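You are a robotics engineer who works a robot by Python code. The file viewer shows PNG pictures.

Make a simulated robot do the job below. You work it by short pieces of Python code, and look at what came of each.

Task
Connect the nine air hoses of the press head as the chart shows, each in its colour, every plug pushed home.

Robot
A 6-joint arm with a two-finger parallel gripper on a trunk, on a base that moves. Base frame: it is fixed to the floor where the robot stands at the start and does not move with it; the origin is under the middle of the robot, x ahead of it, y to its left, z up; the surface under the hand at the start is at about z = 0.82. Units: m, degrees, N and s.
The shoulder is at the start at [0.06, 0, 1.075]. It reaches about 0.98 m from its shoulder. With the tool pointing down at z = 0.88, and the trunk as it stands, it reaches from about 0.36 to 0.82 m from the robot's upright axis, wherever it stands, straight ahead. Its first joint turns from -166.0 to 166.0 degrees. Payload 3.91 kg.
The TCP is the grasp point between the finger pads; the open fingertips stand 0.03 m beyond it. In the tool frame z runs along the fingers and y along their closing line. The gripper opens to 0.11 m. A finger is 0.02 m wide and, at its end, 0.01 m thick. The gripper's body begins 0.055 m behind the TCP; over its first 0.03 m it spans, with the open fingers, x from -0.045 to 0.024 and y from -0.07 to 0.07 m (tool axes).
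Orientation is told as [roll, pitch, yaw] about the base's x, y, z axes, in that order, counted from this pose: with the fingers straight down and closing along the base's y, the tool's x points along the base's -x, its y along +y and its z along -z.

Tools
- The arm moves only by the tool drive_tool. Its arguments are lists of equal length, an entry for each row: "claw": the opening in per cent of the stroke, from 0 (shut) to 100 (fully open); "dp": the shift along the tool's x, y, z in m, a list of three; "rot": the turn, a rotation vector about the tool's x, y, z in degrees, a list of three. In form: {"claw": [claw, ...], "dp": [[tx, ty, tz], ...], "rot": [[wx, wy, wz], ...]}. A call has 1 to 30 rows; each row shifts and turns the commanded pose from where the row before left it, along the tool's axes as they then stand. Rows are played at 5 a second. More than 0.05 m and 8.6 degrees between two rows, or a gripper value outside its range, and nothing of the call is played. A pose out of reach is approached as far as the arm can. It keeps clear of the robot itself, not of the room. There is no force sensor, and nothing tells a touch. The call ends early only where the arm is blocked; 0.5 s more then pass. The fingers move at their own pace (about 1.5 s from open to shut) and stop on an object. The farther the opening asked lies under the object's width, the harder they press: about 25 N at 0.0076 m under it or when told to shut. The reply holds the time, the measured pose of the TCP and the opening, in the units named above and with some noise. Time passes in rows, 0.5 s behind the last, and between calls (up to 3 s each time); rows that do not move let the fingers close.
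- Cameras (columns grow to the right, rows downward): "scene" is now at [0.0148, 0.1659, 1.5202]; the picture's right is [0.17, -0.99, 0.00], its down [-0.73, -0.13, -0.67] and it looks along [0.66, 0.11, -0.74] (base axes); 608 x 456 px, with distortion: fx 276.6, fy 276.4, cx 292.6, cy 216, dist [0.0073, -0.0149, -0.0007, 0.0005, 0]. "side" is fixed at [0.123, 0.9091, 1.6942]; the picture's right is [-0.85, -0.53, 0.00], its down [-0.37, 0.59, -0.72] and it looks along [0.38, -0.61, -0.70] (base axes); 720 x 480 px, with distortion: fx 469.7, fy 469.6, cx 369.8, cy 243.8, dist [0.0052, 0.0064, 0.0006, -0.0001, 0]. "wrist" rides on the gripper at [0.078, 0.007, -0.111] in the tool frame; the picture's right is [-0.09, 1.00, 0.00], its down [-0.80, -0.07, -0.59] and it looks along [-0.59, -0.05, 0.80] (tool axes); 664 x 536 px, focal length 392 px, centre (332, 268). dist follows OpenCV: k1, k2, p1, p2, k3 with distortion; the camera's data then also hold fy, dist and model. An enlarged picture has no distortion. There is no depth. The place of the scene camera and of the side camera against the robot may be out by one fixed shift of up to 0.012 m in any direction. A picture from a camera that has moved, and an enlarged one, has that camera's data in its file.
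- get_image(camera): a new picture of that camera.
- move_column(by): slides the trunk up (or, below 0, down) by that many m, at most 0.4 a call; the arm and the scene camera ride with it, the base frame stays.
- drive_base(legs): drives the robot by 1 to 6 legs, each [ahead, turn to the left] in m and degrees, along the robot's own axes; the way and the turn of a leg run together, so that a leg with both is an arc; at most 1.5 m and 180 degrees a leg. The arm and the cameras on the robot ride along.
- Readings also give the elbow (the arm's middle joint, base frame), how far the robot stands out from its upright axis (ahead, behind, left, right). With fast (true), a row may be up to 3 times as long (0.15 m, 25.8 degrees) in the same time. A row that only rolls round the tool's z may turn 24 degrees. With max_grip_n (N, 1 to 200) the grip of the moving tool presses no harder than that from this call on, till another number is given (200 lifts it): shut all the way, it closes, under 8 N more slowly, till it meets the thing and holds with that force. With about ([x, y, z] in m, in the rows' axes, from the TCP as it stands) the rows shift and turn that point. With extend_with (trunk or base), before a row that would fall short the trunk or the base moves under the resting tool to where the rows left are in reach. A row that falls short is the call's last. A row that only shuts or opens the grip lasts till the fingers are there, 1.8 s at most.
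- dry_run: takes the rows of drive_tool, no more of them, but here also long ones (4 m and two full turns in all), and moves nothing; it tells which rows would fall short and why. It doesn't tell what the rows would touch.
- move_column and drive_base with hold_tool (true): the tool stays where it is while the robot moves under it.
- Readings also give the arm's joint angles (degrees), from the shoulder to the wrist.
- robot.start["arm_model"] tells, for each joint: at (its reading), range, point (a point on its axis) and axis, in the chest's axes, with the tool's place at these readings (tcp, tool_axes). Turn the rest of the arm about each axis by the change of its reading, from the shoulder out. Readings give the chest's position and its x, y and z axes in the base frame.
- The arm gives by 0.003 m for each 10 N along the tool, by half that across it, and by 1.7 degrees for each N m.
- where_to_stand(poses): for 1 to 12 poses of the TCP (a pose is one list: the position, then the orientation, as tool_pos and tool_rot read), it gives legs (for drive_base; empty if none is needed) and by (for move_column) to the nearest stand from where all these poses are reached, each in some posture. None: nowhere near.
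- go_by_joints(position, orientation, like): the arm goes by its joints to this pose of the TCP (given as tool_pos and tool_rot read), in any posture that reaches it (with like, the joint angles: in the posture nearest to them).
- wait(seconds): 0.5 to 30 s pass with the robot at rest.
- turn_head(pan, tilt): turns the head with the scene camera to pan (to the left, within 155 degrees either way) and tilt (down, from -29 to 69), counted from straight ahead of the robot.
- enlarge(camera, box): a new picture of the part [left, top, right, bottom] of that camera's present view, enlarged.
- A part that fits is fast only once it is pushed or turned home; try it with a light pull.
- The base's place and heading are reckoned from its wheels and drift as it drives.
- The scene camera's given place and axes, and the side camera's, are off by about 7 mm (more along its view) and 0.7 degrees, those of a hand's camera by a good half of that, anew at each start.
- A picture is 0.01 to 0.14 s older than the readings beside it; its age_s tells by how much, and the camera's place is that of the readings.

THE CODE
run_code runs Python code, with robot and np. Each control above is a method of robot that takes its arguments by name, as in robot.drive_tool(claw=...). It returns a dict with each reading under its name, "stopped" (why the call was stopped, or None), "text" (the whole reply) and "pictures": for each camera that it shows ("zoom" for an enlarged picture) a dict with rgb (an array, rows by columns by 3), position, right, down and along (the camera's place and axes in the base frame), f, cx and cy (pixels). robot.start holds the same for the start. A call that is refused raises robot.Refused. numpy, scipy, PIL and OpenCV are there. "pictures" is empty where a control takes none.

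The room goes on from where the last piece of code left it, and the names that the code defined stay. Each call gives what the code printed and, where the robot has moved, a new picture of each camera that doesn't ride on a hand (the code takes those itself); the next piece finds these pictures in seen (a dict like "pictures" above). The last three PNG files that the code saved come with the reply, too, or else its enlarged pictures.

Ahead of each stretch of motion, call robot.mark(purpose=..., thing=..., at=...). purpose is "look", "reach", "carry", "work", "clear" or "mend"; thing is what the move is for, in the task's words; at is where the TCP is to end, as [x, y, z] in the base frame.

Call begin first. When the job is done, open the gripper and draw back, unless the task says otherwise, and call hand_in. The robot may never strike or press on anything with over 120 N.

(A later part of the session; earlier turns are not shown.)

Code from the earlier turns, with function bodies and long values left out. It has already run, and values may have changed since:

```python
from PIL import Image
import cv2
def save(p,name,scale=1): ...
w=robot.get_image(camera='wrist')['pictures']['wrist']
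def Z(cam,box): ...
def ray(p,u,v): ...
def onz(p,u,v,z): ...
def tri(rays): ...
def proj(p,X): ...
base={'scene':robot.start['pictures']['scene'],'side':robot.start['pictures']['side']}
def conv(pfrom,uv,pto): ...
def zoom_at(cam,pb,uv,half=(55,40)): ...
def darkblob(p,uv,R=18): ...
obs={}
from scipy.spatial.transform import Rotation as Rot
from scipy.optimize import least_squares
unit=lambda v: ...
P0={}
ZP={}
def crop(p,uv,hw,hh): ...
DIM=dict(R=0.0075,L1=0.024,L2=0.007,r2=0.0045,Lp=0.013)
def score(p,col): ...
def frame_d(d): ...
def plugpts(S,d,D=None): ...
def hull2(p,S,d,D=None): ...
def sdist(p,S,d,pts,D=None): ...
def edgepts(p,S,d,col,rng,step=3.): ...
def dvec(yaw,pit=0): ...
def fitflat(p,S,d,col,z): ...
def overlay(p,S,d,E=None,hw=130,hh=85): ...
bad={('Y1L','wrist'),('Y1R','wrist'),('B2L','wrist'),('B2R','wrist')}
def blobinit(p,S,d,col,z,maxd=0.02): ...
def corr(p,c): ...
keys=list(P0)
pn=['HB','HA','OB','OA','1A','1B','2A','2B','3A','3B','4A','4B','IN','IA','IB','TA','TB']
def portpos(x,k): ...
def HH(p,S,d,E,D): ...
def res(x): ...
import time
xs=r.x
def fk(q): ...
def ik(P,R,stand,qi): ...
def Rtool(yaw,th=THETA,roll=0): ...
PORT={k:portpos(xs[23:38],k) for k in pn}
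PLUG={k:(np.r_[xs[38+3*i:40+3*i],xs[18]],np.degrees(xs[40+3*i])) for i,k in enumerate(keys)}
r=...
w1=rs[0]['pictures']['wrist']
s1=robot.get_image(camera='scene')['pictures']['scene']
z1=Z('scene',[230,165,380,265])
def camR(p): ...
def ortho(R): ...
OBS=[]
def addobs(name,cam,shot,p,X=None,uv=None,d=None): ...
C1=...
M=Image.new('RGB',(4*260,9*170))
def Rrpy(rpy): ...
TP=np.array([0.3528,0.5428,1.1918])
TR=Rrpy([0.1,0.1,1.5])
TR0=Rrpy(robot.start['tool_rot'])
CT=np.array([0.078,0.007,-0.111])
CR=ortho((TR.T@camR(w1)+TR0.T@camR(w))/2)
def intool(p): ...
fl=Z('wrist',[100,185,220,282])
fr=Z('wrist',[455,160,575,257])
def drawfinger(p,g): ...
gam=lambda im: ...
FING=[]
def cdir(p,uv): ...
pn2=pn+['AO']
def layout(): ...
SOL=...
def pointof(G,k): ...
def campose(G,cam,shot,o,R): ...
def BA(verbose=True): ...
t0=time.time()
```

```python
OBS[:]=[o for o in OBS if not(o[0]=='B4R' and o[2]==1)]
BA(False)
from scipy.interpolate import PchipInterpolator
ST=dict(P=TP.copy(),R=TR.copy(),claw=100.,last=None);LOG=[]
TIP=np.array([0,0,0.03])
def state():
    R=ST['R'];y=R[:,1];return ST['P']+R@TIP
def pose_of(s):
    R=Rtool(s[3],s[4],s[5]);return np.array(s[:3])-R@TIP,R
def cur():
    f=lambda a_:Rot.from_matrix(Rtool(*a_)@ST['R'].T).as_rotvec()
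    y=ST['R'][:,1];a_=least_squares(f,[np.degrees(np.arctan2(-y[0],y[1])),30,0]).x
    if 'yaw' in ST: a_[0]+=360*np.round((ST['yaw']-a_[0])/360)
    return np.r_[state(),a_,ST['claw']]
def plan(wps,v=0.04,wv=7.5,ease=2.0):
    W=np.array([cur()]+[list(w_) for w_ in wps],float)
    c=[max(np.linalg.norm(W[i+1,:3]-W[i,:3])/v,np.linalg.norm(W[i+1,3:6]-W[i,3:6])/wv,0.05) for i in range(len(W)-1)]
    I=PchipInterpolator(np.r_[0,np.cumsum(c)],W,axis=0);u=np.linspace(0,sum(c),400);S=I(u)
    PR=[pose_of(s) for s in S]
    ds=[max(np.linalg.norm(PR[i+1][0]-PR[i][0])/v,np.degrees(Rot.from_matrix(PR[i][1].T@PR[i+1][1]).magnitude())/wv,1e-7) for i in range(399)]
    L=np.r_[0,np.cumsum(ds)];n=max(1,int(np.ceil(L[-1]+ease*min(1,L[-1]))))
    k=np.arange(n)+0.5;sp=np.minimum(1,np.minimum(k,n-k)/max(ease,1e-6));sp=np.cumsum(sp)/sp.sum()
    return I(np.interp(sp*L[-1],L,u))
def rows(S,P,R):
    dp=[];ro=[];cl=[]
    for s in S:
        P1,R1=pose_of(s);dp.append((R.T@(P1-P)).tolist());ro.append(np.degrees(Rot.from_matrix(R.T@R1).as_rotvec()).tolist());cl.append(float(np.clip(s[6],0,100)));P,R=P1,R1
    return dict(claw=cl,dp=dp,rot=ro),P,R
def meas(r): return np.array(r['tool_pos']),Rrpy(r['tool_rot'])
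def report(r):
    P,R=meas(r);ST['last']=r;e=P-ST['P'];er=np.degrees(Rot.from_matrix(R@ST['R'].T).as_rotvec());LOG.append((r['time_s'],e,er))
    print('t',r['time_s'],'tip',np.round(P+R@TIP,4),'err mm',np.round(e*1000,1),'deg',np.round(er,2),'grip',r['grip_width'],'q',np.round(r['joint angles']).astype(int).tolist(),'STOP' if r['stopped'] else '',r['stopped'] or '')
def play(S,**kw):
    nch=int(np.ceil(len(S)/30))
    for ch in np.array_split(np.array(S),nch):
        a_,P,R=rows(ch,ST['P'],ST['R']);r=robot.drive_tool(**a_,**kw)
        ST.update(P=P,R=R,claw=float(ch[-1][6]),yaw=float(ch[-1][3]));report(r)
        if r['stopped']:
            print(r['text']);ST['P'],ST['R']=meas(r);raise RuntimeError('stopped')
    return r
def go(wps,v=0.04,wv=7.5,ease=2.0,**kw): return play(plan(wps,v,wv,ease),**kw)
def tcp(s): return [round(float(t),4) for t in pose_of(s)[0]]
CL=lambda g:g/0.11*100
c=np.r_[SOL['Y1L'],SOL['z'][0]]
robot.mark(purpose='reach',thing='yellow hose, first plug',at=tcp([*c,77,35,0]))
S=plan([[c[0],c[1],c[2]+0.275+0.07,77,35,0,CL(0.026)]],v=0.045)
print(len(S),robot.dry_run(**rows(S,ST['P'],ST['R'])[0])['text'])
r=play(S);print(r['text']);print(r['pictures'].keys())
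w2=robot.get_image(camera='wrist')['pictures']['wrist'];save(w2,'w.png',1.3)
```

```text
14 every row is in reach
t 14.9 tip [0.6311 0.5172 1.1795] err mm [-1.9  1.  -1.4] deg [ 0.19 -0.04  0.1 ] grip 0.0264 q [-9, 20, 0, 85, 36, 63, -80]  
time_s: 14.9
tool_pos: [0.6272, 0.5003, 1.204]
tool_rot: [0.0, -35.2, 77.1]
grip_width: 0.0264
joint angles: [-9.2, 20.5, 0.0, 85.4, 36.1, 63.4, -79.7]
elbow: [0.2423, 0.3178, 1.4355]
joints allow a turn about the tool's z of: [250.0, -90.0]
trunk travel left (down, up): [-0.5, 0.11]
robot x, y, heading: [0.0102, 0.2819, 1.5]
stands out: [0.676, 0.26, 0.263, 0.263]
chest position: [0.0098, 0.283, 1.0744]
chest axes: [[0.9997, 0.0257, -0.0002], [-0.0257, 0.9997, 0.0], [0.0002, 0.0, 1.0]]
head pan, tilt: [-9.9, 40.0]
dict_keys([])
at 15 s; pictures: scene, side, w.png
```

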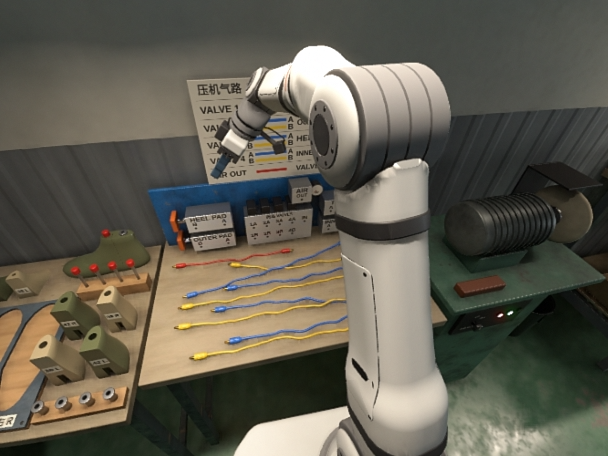

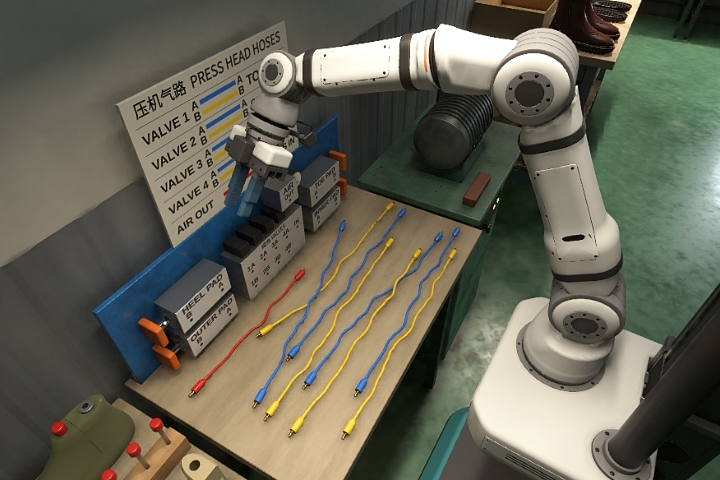

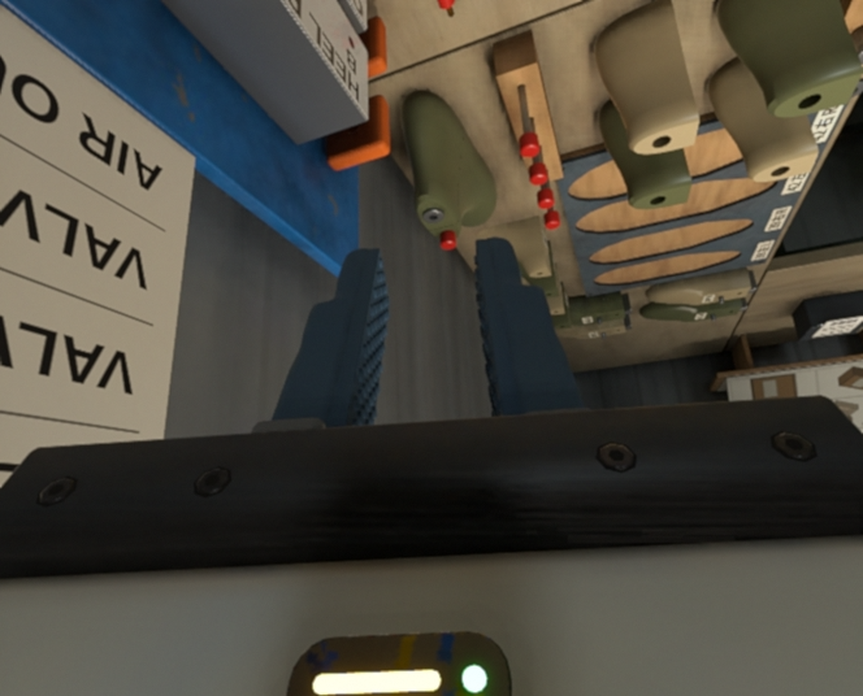

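```python
BA()
P_,R_=meas(ST['last']);tip=P_+R_@TIP
sd2=robot.get_image(camera='side')['pictures']['side'];sc2=robot.get_image(camera='scene')['pictures']['scene']
za=zoom_at('side',sd2,proj(sd2,tip),half=(60,40));zb=zoom_at('scene',sc2,proj(sc2,tip),half=(50,38))
fm=Z('wrist',[255,165,415,294])
save(gam(za['rgb']),'za.png',1.5);save(gam(zb['rgb']),'zb.png',1.5);save(gam(fm['rgb']),'f.png',1.5)
```

```text
cost 10.8 286 max [0.9 1.  1.  1.1 1.3]
side [ 5.2255  8.8897 -8.346 ] [ 0.5403  0.1623 -0.4915] sd [2.8 2.1 7.6]
scene [-5.5959  7.0926 -4.8731] [ 0.5482  0.2627 -0.5156] sd [2.3 2.  4.8]
wrist [0.8117 1.8487 3.9821] [-0.0642 -0.2345  0.1874] sd [0.5 0.7 3.1]
ep [-0.0101  0.0032  0.001 ] fing [0.01   0.0019 0.03  ] z [0.8359] [0.008]
yaw 3.772242059395147 [0.745  0.5779 0.489  0.398  0.3546 0.3111 0.2676 0.2242 0.1332 0.0442 0.9447 0.8617 0.8657 0.9151] sd [0.0036 0.0068 0.0029 0.0076] AO [0.7449 0.2371 1.0081]
at 15 s; pictures: za.png, zb.png, f.png
```

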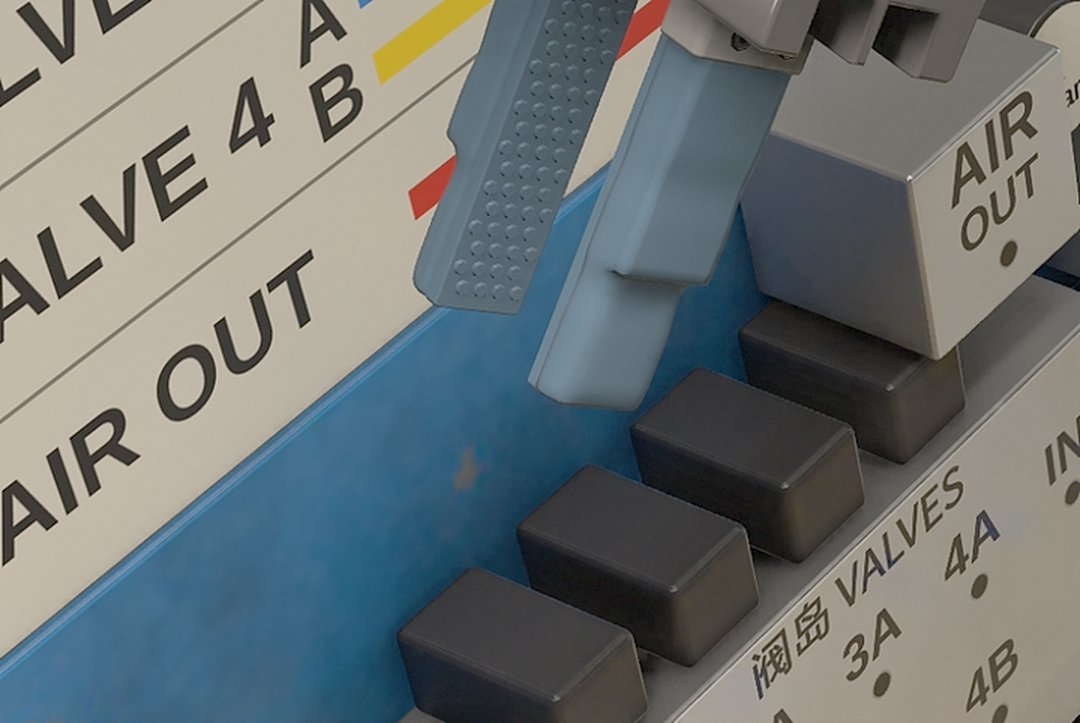

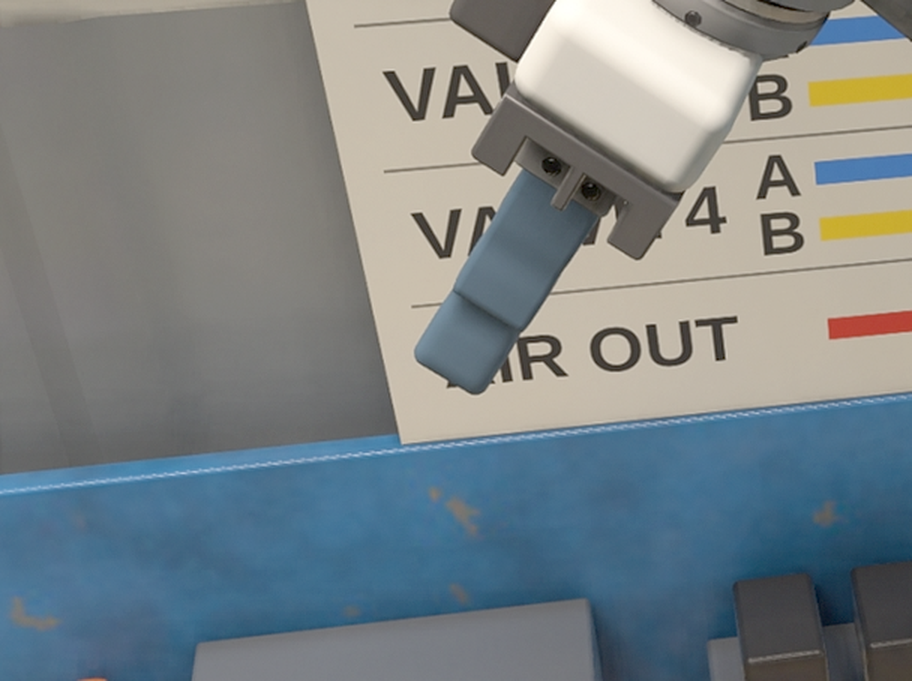

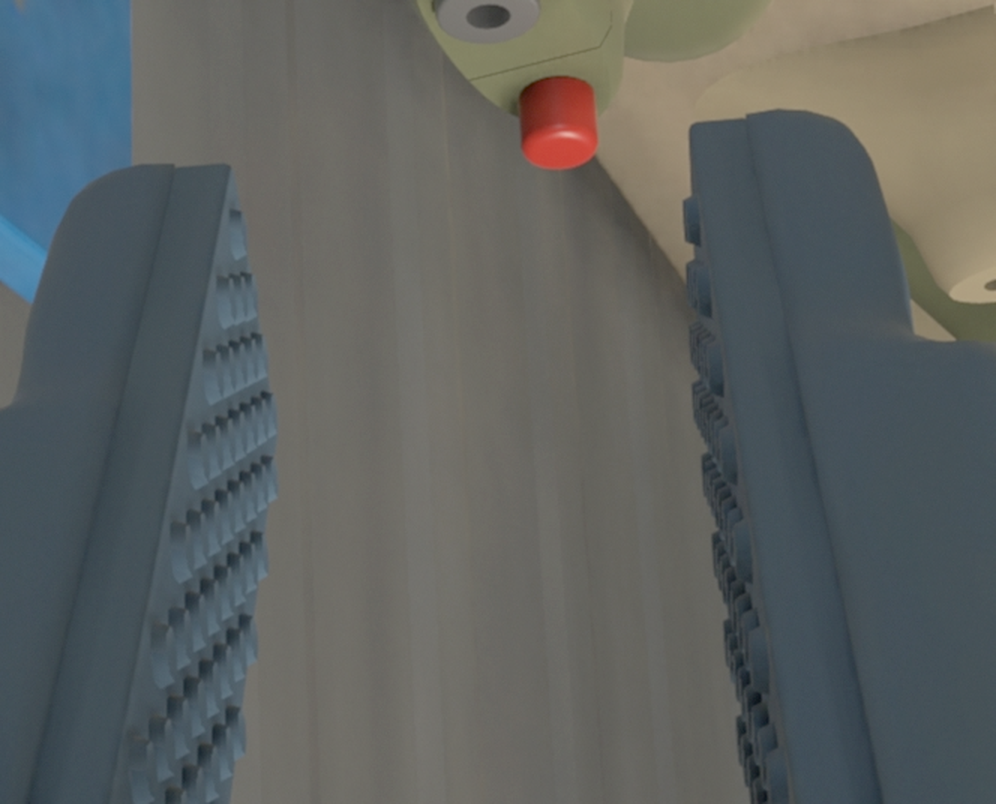

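```python
for sy,uv in((-1,(231,164)),(1,(691,124))): FING.append((1,sy,0.0264,cdir(fm,(uv[0]/1.5,uv[1]/1.5))))
KNOWN={}
def addtool(name,cam,shot,p,uv,ptool,P,R):
    KNOWN[name]=P+R@np.array(ptool);addobs(name,cam,shot,p,uv=uv)
g=0.0132+0.0007
addtool('t1','side',0,za,(438/1.5,306/1.5),(-0.01,-g,0.03),P_,R_)
addtool('t2','side',0,za,(518/1.5,313/1.5),(0.01,-g,0.03),P_,R_)
addtool('t3','side',0,za,(528/1.5,381/1.5),(-0.01,g,0.03),P_,R_)
addtool('t4','scene',2,zb,(446/1.5,377/1.5),(0,g+0.003,0.03),P_,R_)
for k in ('HB','HA','OB','OA','1A','1B','4A','4B','AO'):
    zz=zoom_at('scene',sc2,proj(sc2,PORT[k]),half=(50,38))
    o,R=campose(SOL,'scene',2,zz['position'],ortho(camR(zz)));q=dict(zz);q['position']=o;q['right'],q['down'],q['along']=R.T
    bb=darkblob(zz,proj(q,PORT[k]));print(k,round(bb[0],1),end=' ');addobs(k,'scene',2,zz,uv=bb[1])
def layout():
    shots=sorted({(o[1],o[2]) for o in OBS if o[1]!='side'})
    pl=sorted({o[0] for o in OBS if o[0] not in pn2 and o[0] not in KNOWN})
    L={};n=0
    for name,m in [('side',6),('scene',6),('wrist',6),('ep',3),('ports',15),('AO',3),('z',1),('fing',3)]+[(s,6) for s in shots]+[(k,2) for k in pl]:
        L[name]=slice(n,n+m);n+=m
    return L,n,shots,pl
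def BA(verbose=True):
    L,n,shots,pl=layout();x0=np.zeros(n)
    for k,s in L.items():
        if k in SOL: x0[s]=SOL[k]
    groups={}
    for o in OBS: groups.setdefault((o[1],o[2]),[]).append(o)
    def res(x):
        G={k:x[s] for k,s in L.items()};r=[];PT={k:pointof(G,k) for k in pn2+pl};PT.update(KNOWN)
        for (cam,shot),g in groups.items():
            o,R=campose(G,cam,shot,g[0][3],g[0][4])
            X=(np.array([PT[t[0]] for t in g])-o)@R;D=np.array([t[5] for t in g])
            sg=np.array([(0.00012 if t[0] in pn2 else 0.001 if t[0] in KNOWN else 0.0003) for t in g])*(1.3 if cam=='scene' else 1)
            r.append(((X[:,:2]-D[:,:2]/D[:,2:]*X[:,2:])/sg[:,None]).ravel())
        c=G['wrist'];o=CT+CR@c[:3];R=CR@cv2.Rodrigues(c[3:])[0];f=G['fing']
        for sx,sy,g,d in FING:
            X=R.T@(np.array([sx*f[0],sy*(g/2+f[1]),f[2]])-o);r.append((X[:2]-d[:2]/d[2]*X[2])/0.0003)
        r.append((f-[0.01,0.001,0.03])/[0.0004,0.001,0.0005])
        r+=[G['side'][:3]/0.012,G['side'][3:]/np.radians(.8),G['scene'][:3]/0.008,G['scene'][3:]/np.radians(.5),G['wrist'][:3]/[.003,.003,.006],G['wrist'][3:]/np.radians(.3),G['ep']/[.01,.01,np.radians(1)]]
        for s in shots: r.append(G[s]/np.r_[[0.0006]*3,[np.radians(0.08)]*3]/(2 if s[0]=='scene' else 1))
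        return np.concatenate(r)
    r=least_squares(res,x0,x_scale=0.002,max_nfev=30)
    for k,s in L.items(): SOL[k]=r.x[s].copy()
    sd=np.sqrt(np.diag(np.linalg.inv(r.jac.T@r.jac)))
    if verbose:
        print('cost',round(r.cost,1),len(r.fun),'max',np.round(np.sort(abs(r.fun))[-5:],1),np.argsort(abs(r.fun))[-5:])
        for k in('side','scene','wrist'): print(k,SOL[k][:3]*1000,np.degrees(SOL[k][3:]),'sd',np.round(sd[L[k]][:3]*1000,1))
        print('ep',SOL['ep'],'fing',SOL['fing'],'z',SOL['z'],sd[L['z']]);print('yaw',np.degrees(SOL['ports'][0]),SOL['ports'][1:],'sd',sd[L['ports']][[0,1,5,13]],'AO',SOL['AO'])
    for k in pn2: PORT[k]=pointof(SOL,k)
BA();print(SOL['Y1L'])
```

```text
HB 0.8 HA 0.8 OB 1.1 OA 1.0 1A 0.7 1B 0.8 4A 0.6 4B 0.5 AO 0.4 cost 24.4 322 max [1.2 1.2 1.3 1.3 1.6] [134 285 236 132 237]
side [ 3.1852 10.172  -6.7324] [ 0.5392  0.2378 -0.4243] sd [1.6 0.9 2.6]
scene [-5.0344  8.081  -2.9063] [ 0.5161  0.3046 -0.452 ] sd [1.5 1.2 2. ]
wrist [0.9276 1.3111 7.3319] [-0.0611 -0.2986  0.2499] sd [0.3 0.4 0.8]
ep [-0.0106  0.0023  0.0007] fing [0.0097 0.0007 0.03  ] z [0.8316] [0.0022]
yaw 3.6701453565272413 [0.7467 0.5781 0.489  0.3978 0.3542 0.3106 0.2671 0.2235 0.1323 0.0431 0.9407 0.8575 0.8615 0.911 ] sd [0.0023 0.0016 0.0015 0.0021] AO [0.7467 0.2363 1.0042]
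[0.6354 0.5149]
at 15 s; pictures: 167_zoom.png, 168_zoom.png, 169_zoom.png
```

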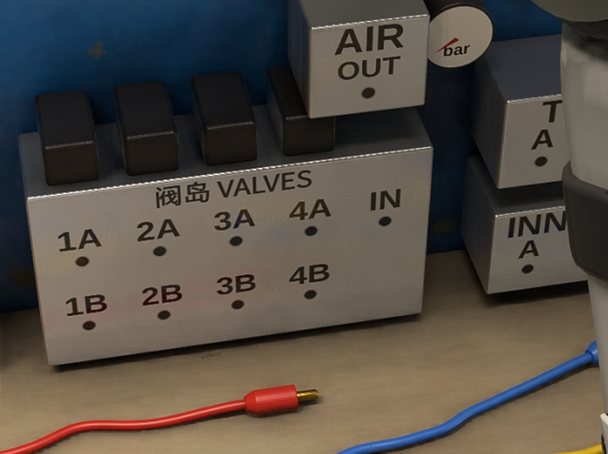

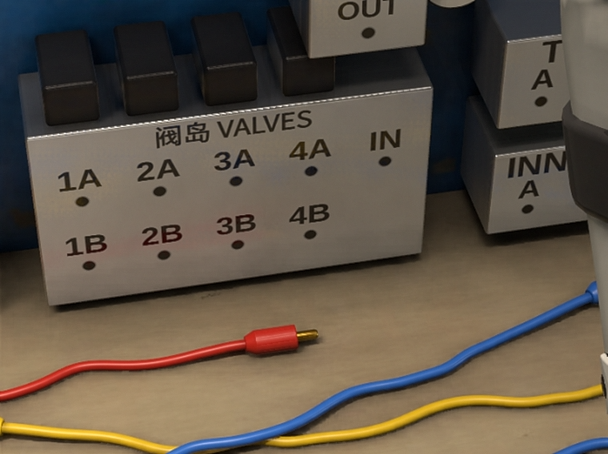

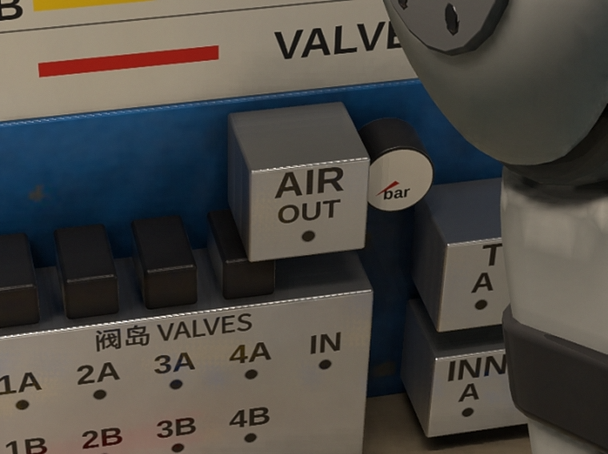

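```python
r=robot.move_column(by=-0.285);ST['P']=ST['P']+[0,0,-0.285];report(r);print(r['chest position'])
w3=robot.get_image(camera='wrist')['pictures']['wrist'];save(w3,'w.png',1.3)
```

```text
t 18.9 tip [0.6334 0.5165 0.8949] err mm [ 0.4  0.3 -1. ] deg [ 0.19 -0.04  0.1 ] grip 0.0264 q [-9, 20, 0, 86, 36, 63, -80]  
[0.0103, 0.2841, 0.791]
at 19 s; pictures: scene, side, w.png
```

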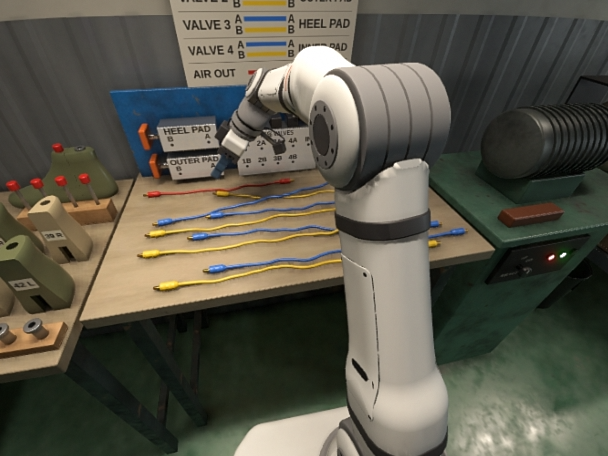

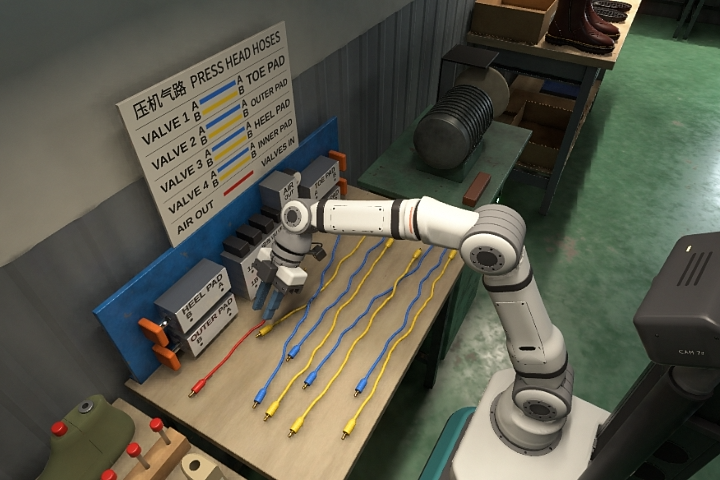

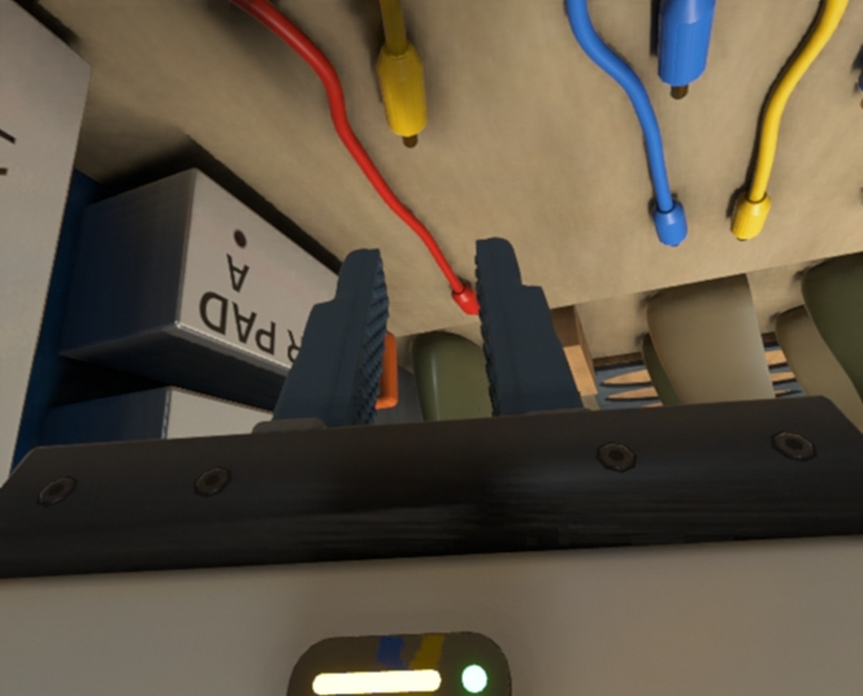

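```python
def cal(p,cam,shot=-1):
    o,R=campose(SOL,cam,shot,p['position'],ortho(camR(p)));q=dict(p);q['position']=o;q['right'],q['down'],q['along']=R.T;q['raw']=p;return q
def cz(cam,pb,X,half=None):
    H,W=pb['rgb'].shape[:2];half=half or (W//12,H//12)
    uv=proj(cal(pb,cam),X)
    if not(5<uv[0]<W-5 and 5<uv[1]<H-5): return None
    return cal(zoom_at(cam,pb,uv,half),cam)
def refit(p,S,d,col,z,rngs=(0.003,0.002,0.001)):
    x=np.array([S[0],S[1],np.arctan2(d[1],d[0])]);ppm=p['f']/((S-p['position'])@p['along'])
    for rg in rngs:
        E=edgepts(p,np.r_[x[:2],z],dvec(x[2]),col,max(rg*ppm,4))
        if len(E)<12: return None
        r=least_squares(lambda x:sdist(p,np.r_[x[:2],z],dvec(x[2]),E),x,loss='cauchy',f_scale=0.0004*ppm,x_scale=[1e-3,1e-3,.05]);x=r.x
    return np.r_[x[:2],z],dvec(x[2]),E,np.median(abs(r.fun))/ppm
def obsport(k,cam,shot,pb,half=None,R=None):
    p=cz(cam,pb,PORT[k],half)
    if p is None: return None
    ppm=p['f']/((PORT[k]-p['position'])@p['along'])
    bb=darkblob(p,proj(p,PORT[k]),R=int(max(18,0.007*ppm)))
    print(k,'off mm',round(bb[0]/ppm*1000,2),'size mm',np.round(bb[2][2:4]/ppm*1000,1),end=' | ');addobs(k,cam,shot,p['raw'],uv=bb[1]);return p
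z=SOL['z'][0];M=Image.new('RGB',(1600,900));i=0
sc3=robot.get_image(camera='scene')['pictures']['scene'];sd3=robot.get_image(camera='side')['pictures']['side']
for k in ('Y1L','B1L','Y2L'):
    d=dvec(np.radians(PLUG[k][1]));C=np.r_[SOL[k],z];p=cz('wrist',w3,C,(110,89));f=refit(p,C+0.012*d,d,k[0],z,(0.004,0.003,0.002,0.001))
    print(k,(f[0]-0.012*f[1]-C)*1000,np.degrees(np.arctan2(f[1][1],f[1][0])),f[3]);M.paste(overlay(p,*f[:3],150,200),(300*i,0));i+=1
    addobs(k,'wrist',3,p['raw'],uv=proj(p,f[0]-0.012*f[1]))
obsport('OA','wrist',3,w3)
for k in('HB','HA','OB','1B','2B','3B','4B','4A'): obsport(k,'scene',3,sc3)
for k in ('RL','B1L','Y2L','Y3L','Y4L','B3L','B4L','B4R'):
    d=dvec(np.radians(PLUG[k][1]));C=np.r_[SOL[k],z];p=cz('scene',sc3,C);f=refit(p,C+0.012*d,d,k[0],z)
    print(k,(f[0]-0.012*f[1]-C)*1000,end=' ');addobs(k,'scene',3,p['raw'],uv=proj(p,f[0]-0.012*f[1]))
print();BA()
P_,R_=meas(ST['last'])
za=cz('side',sd3,P_+R_@TIP);zb=cz('scene',sc3,P_+R_@TIP)
def drawf(p,P,R,g):
    im=gam(p['rgb'])
    for s in(-1,1):
        y=g/2+0.0007
        q=proj(p,P+np.array([[0.0097,s*y,0.0],[0.0097,s*y,0.03],[-0.0097,s*y,0.03],[-0.0097,s*y,0.0]])@R.T)
        cv2.polylines(im,[np.round(q*16).astype(np.int32)],False,(255,255,0),1,cv2.LINE_AA,4)
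    return im
M.paste(Image.fromarray(drawf(za,P_,R_,0.0264)),(0,410));M.paste(Image.fromarray(drawf(zb,P_,R_,0.0264)),(730,410));M.save('m.png')
print(SOL['Y1L'])
```

```text
Y1L [ 1.0583 -4.0739  0.    ] 75.89905521302225 9.193849502522405e-05
B1L [ 2.9393 -7.8524  0.    ] 102.18909090825345 8.419440758786243e-05
Y2L [ 3.4743 -7.0499  0.    ] 95.81991708895443 0.00013235155801138252
OA off mm 3.69 size mm [5.1 7.1] | HB off mm 2.49 size mm [7.6 6.7] | HA off mm 2.35 size mm [7.7 6.8] | OB off mm 2.3 size mm [7.7 6.3] | 1B off mm 2.17 size mm [7.5 6.1] | 2B off mm 2.13 size mm [7.1 6.6] | 3B off mm 2.11 size mm [7.6 6.7] | 4B off mm 2.13 size mm [7.2 6.2] | 4A off mm 2.26 size mm [7.4 6.9] | RL [-3.3657 -2.1923  0.    ] B1L [-2.8814 -2.023   0.    ] Y2L [-2.3415 -1.5509  0.    ] Y3L [-1.9574 -1.4962  0.    ] Y4L [-1.6083 -1.1302  0.    ] B3L [-2.5041 -1.2847  0.    ] B4L [-2.0088 -1.0635  0.    ] B4R [-1.5749  2.2523  0.    ] 
cost 30.3 374 max [1.2 1.3 1.3 1.7 1.8] [327 325 133 237 132]
side [ 2.9853 10.7103 -9.6792] [ 0.552   0.2717 -0.3678] sd [1.5 0.8 1.6]
scene [-4.6701  8.8109 -5.173 ] [ 0.536   0.3727 -0.4093] sd [1.3 1.  1.4]
wrist [1.0646 1.1626 7.6377] [-0.0769 -0.3549  0.302 ] sd [0.3 0.4 0.6]
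ep [-0.0114  0.0007  0.0007] fing [0.0097 0.0007 0.0301] z [0.8283] [0.0008]
yaw 3.6090978469800152 [0.7484 0.5785 0.4888 0.3971 0.3533 0.3094 0.2656 0.2218 0.13   0.0403 0.9381 0.8544 0.8585 0.9083] sd [0.002  0.0012 0.0013 0.0008] AO [0.7484 0.2348 1.002 ]
[0.6372 0.5142]
at 19 s; pictures: m.png
```

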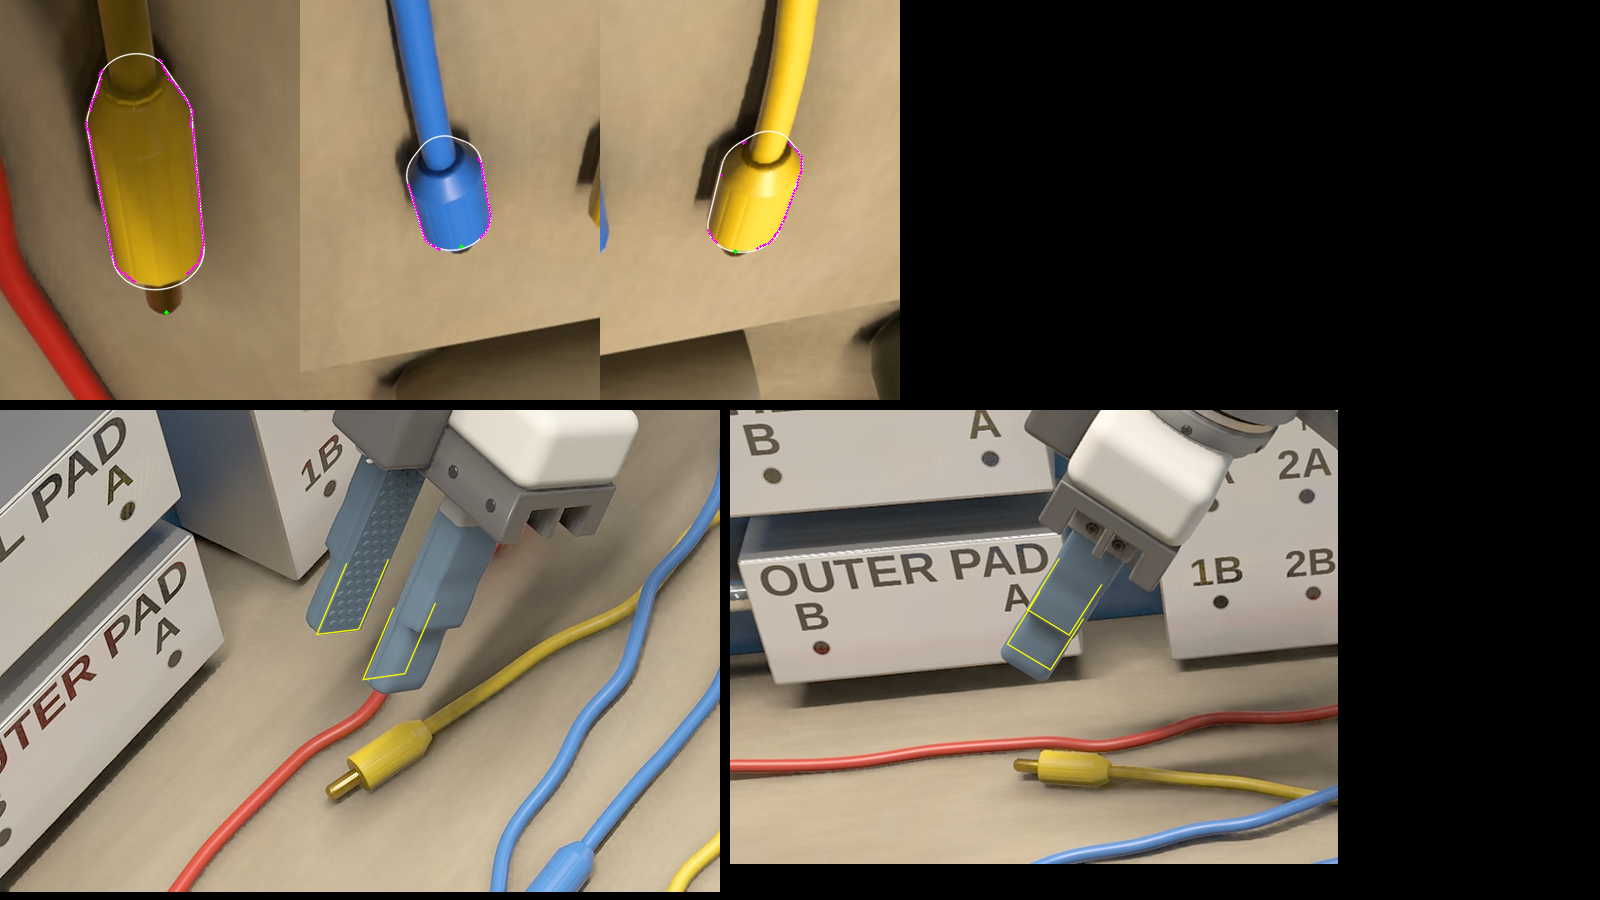

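```python
def toolfromcam(p,shot=None):
    o,Rc=p['position'],ortho(camR(p))
    if shot is not None: s=SOL['wrist',shot];o=o+s[:3];Rc=cv2.Rodrigues(s[3:])[0]@Rc
    R=Rc@CR.T;return o-R@CT,R
for sh in (None,3):
    P,R=toolfromcam(w3,sh);print((P-ST['P'])*1000,np.degrees(Rot.from_matrix(R@ST['R'].T).as_rotvec()))
ST['P']=ST['P']+np.array([-0.0005,0.0005,-0.001]);ST['R']=Rot.from_rotvec(np.radians([0.15,-0.03,0.08])).as_matrix()@ST['R']
ZA=0.828
def footprint(p,s,im=None):
    P,R=pose_of(s);g=s[6]/100*0.11;im=p['rgb'].copy() if im is None else im
    for sy in(-1,1):
        q=proj(p,P+np.array([[0.01,sy*g/2,0.03],[0.01,sy*(g/2+.01),0.03],[-0.01,sy*(g/2+.01),0.03],[-0.01,sy*g/2,0.03]])@R.T)
        cv2.polylines(im,[np.round(q*16).astype(np.int32)],True,(0,255,255),1,cv2.LINE_AA,4)
        q=proj(p,P+np.array([[0.01,sy*g/2,0.022],[0.01,sy*(g/2+.01),0.022],[0.01,sy*(g/2+.01),0.03],[0.01,sy*g/2,0.03]])@R.T)
        cv2.polylines(im,[np.round(q*16).astype(np.int32)],True,(0,255,0),1,cv2.LINE_AA,4)
    return im
def grasp_state(S,yaw,g,off=0.,back=0.012,dz=0.0003,roll=0,tilt=35):
    d=dvec(np.radians(yaw));l=np.array([-d[1],d[0],0]);c=S-back*d+off*l
    return np.array([c[0],c[1],c[2]+dz,yaw,tilt,roll,CL(g)])
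d=dvec(np.radians(76.5));C=np.r_[SOL['Y1L'],ZA]
p=cz('wrist',w3,C,(110,89));f=refit(p,C+0.012*d,d,'Y',ZA);print(f[0],np.degrees(np.arctan2(f[1][1],f[1][0])),C+0.012*d)
gs=grasp_state(f[0],76.5,0.021,off=0.0015);print(gs,cur())
save(footprint(p,gs),'f.png')
```

```text
[-0.4379  0.8377 -0.6667] [ 0.2146 -0.0112 -0.1426]
[-0.6045  0.9083 -0.4425] [ 0.2517  0.0122 -0.152 ]
[0.6404 0.5256 0.828 ] 75.75101654084811 [0.64   0.5259 0.828 ]
[ 0.6361  0.5143  0.8283 76.5    35.      0.     19.0909] [ 0.6324  0.5166  0.8949 77.08   35.1529  0.0044 23.6364]
at 19 s; pictures: f.png
```

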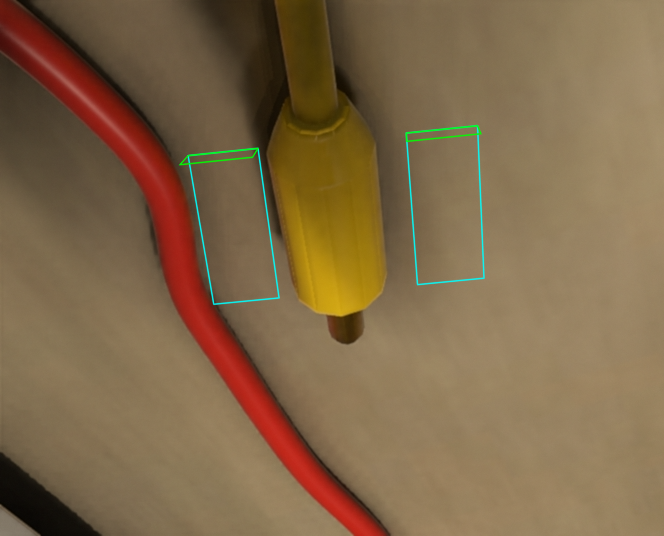

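```python
robot.mark(purpose='reach',thing='yellow hose, first plug',at=tcp(gs))
gs[3]=76
up=gs.copy();up[2]+=0.025
r=go([up,gs],v=0.022)
def looks(X,name='m.png',hw=(80,65),extra=None):
    global PIC
    PIC={c:robot.get_image(camera=c)['pictures'][c] for c in('wrist','side','scene')}
    out={'wrist':cz('wrist',PIC['wrist'],X,hw),'side':cz('side',PIC['side'],X),'scene':cz('scene',PIC['scene'],X)}
    return out
def mont(ims,name='m.png',cols=3):
    ims=[Image.fromarray(i) if isinstance(i,np.ndarray) else i for i in ims if i is not None]
    rows_=[ims[i:i+cols] for i in range(0,len(ims),cols)]
    M=Image.new('RGB',(max(sum(i.width for i in r_) for r_ in rows_),sum(max(i.height for i in r_) for r_ in rows_)));y=0
    for r_ in rows_:
        x=0
        for i in r_: M.paste(i,(x,y));x+=i.width
        y+=max(i.height for i in r_)
    M.save(name)
o=looks(gs[:3]);mont([gam(o[c]['rgb']) for c in o])
```

```text
t 20.6 tip [0.6351 0.5162 0.8274] err mm [-1.   2.  -0.8] deg [-0.29  0.07  0.2 ] grip 0.0207 q [-9, 23, 0, 92, 39, 56, -86]
at 21 s; pictures: scene, side, m.png
```

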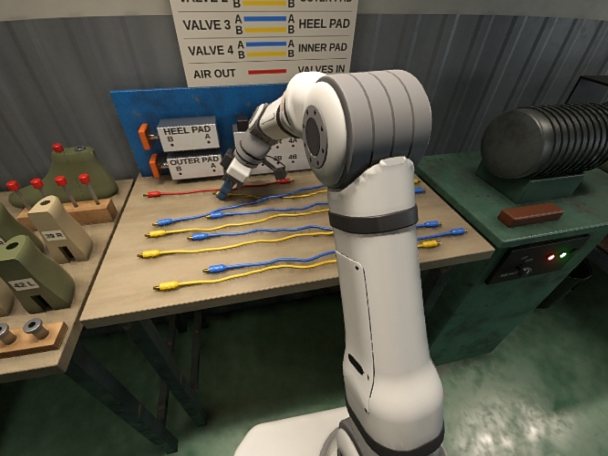

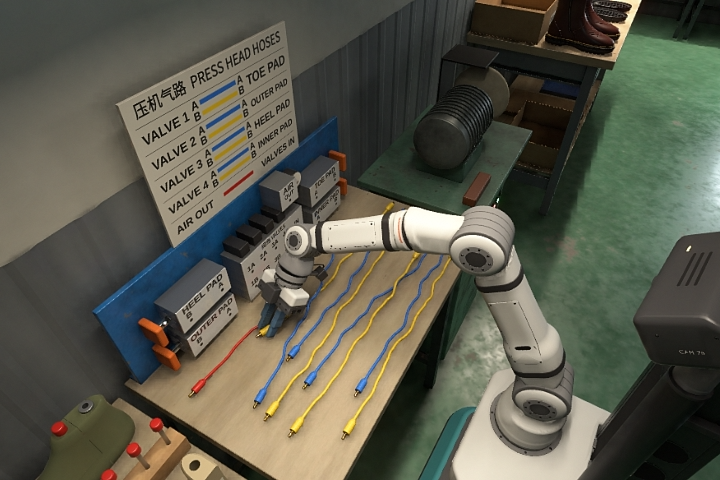

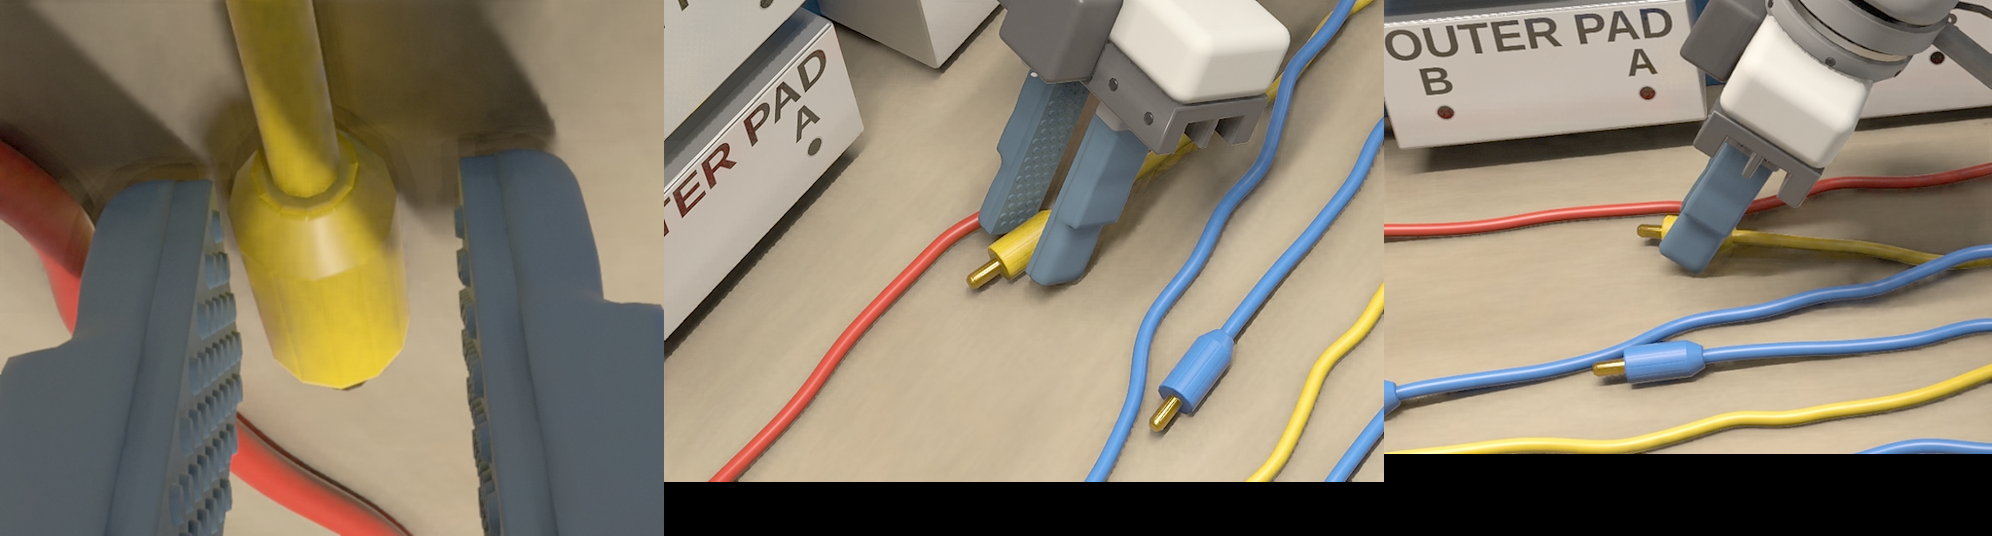

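```python
def wristT(p):
    c=SOL['wrist'];q=dict(p);q['position']=CT+CR@c[:3];q['right'],q['down'],q['along']=(CR@cv2.Rodrigues(c[3:])[0]).T;return q
R0=Rtool(0)   # tool axes in the plug frame (x ahead, y left, z up), origin at the fingertips' middle
def wristG(p):
    q=wristT(p);q['position']=R0@(q['position']-TIP)
    for k in('right','down','along'): q[k]=R0@q[k]
    return q
def fit5(views,x,col,prior=None,rngs=(0.003,0.002,0.001,0.0008),mask=None):
    x=np.array(x,float)
    for rg in rngs:
        Es=[]
        for p in views:
            ppm=p['f']/((x[:3]-p['position'])@p['along']);E=edgepts(p,x[:3],dvec(x[3],x[4]),col,max(rg*ppm,4))
            if mask is not None and len(E): E=mask(p,E,x)
            Es.append((E,ppm))
        def f(x):
            r=[sdist(p,x[:3],dvec(x[3],x[4]),E)/ppm/0.0003 for p,(E,ppm) in zip(views,Es) if len(E)]
            if prior is not None: r.append((x-prior[0])/prior[1])
            return np.concatenate(r)
        r=least_squares(f,x,loss='soft_l1',x_scale=[1e-3]*3+[.05]*2);x=r.x
    return x,[e[0] for e in Es],np.median(abs(r.fun))*0.3
fmt=lambda x:np.round(np.r_[x[:3]*1000,np.degrees(x[3:5])],1)
p=wristG(o['wrist']['raw']);x,E,e=fit5([p],[0.012,-0.002,0,0,0],'Y',(np.array([0.012,0,0,0,0]),np.array([.01,.01,.01,.2,.001])));print('before',fmt(x),e)
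ov0=overlay(p,x[:3],dvec(x[3],x[4]),E[0],200,220)
PSI=np.degrees(SOL['ports'][0]);NV=dvec(np.radians(PSI));LV=np.array([-NV[1],NV[0],0]);UP=np.array([0,0,1.])
def W(depth,s,z): return NV*(SOL['ports'][1]-depth)+LV*s+UP*z
def TF(X): return np.array([SOL['ports'][1]-X@NV,X@LV,X[2]])
def claw(v,**kw):
    s=cur();s[6]=v;return play([s],**kw)
claw(0)
pt=TF(PORT['4B']);end=[*W(0.036,pt[1],pt[2]),PSI,35,0,0]
robot.mark(purpose='carry',thing='yellow hose plug to valve 4B',at=tcp(end))
s=cur();t=TF(s[:3])
r=go([[*W(t[0]+0.005,t[1]-0.005,0.86),74,35,0,0],[*W(0.12,0.38,0.88),40,35,0,0],[*W(0.10,0.28,0.87),8,35,0,0],[*W(0.065,pt[1],pt[2]+0.002),PSI,35,0,0],end],v=0.03)
o=looks(state()+0.012*NV);mont([o['wrist']['rgb'],o['side']['rgb'],PIC['wrist']['rgb'],ov0],cols=2)
```

```text
before [10.6 -1.8  1.   0.5  0. ] 0.06552029808950398
t 21.4 tip [0.6331 0.5172 0.8266] err mm [-3.   3.  -1.6] deg [-0.29  0.07  0.2 ] grip 0.0136 q [-9, 23, 0, 92, 39, 56, -86]  
t 24.9 tip [0.6923 0.3113 0.8588] err mm [-2.1  1.4  0.3] deg [-0.06 -0.3  -0.27] grip 0.0136 q [-1, 14, 0, 100, 1, 30, -2]
at 25 s; pictures: scene, side, m.png
```

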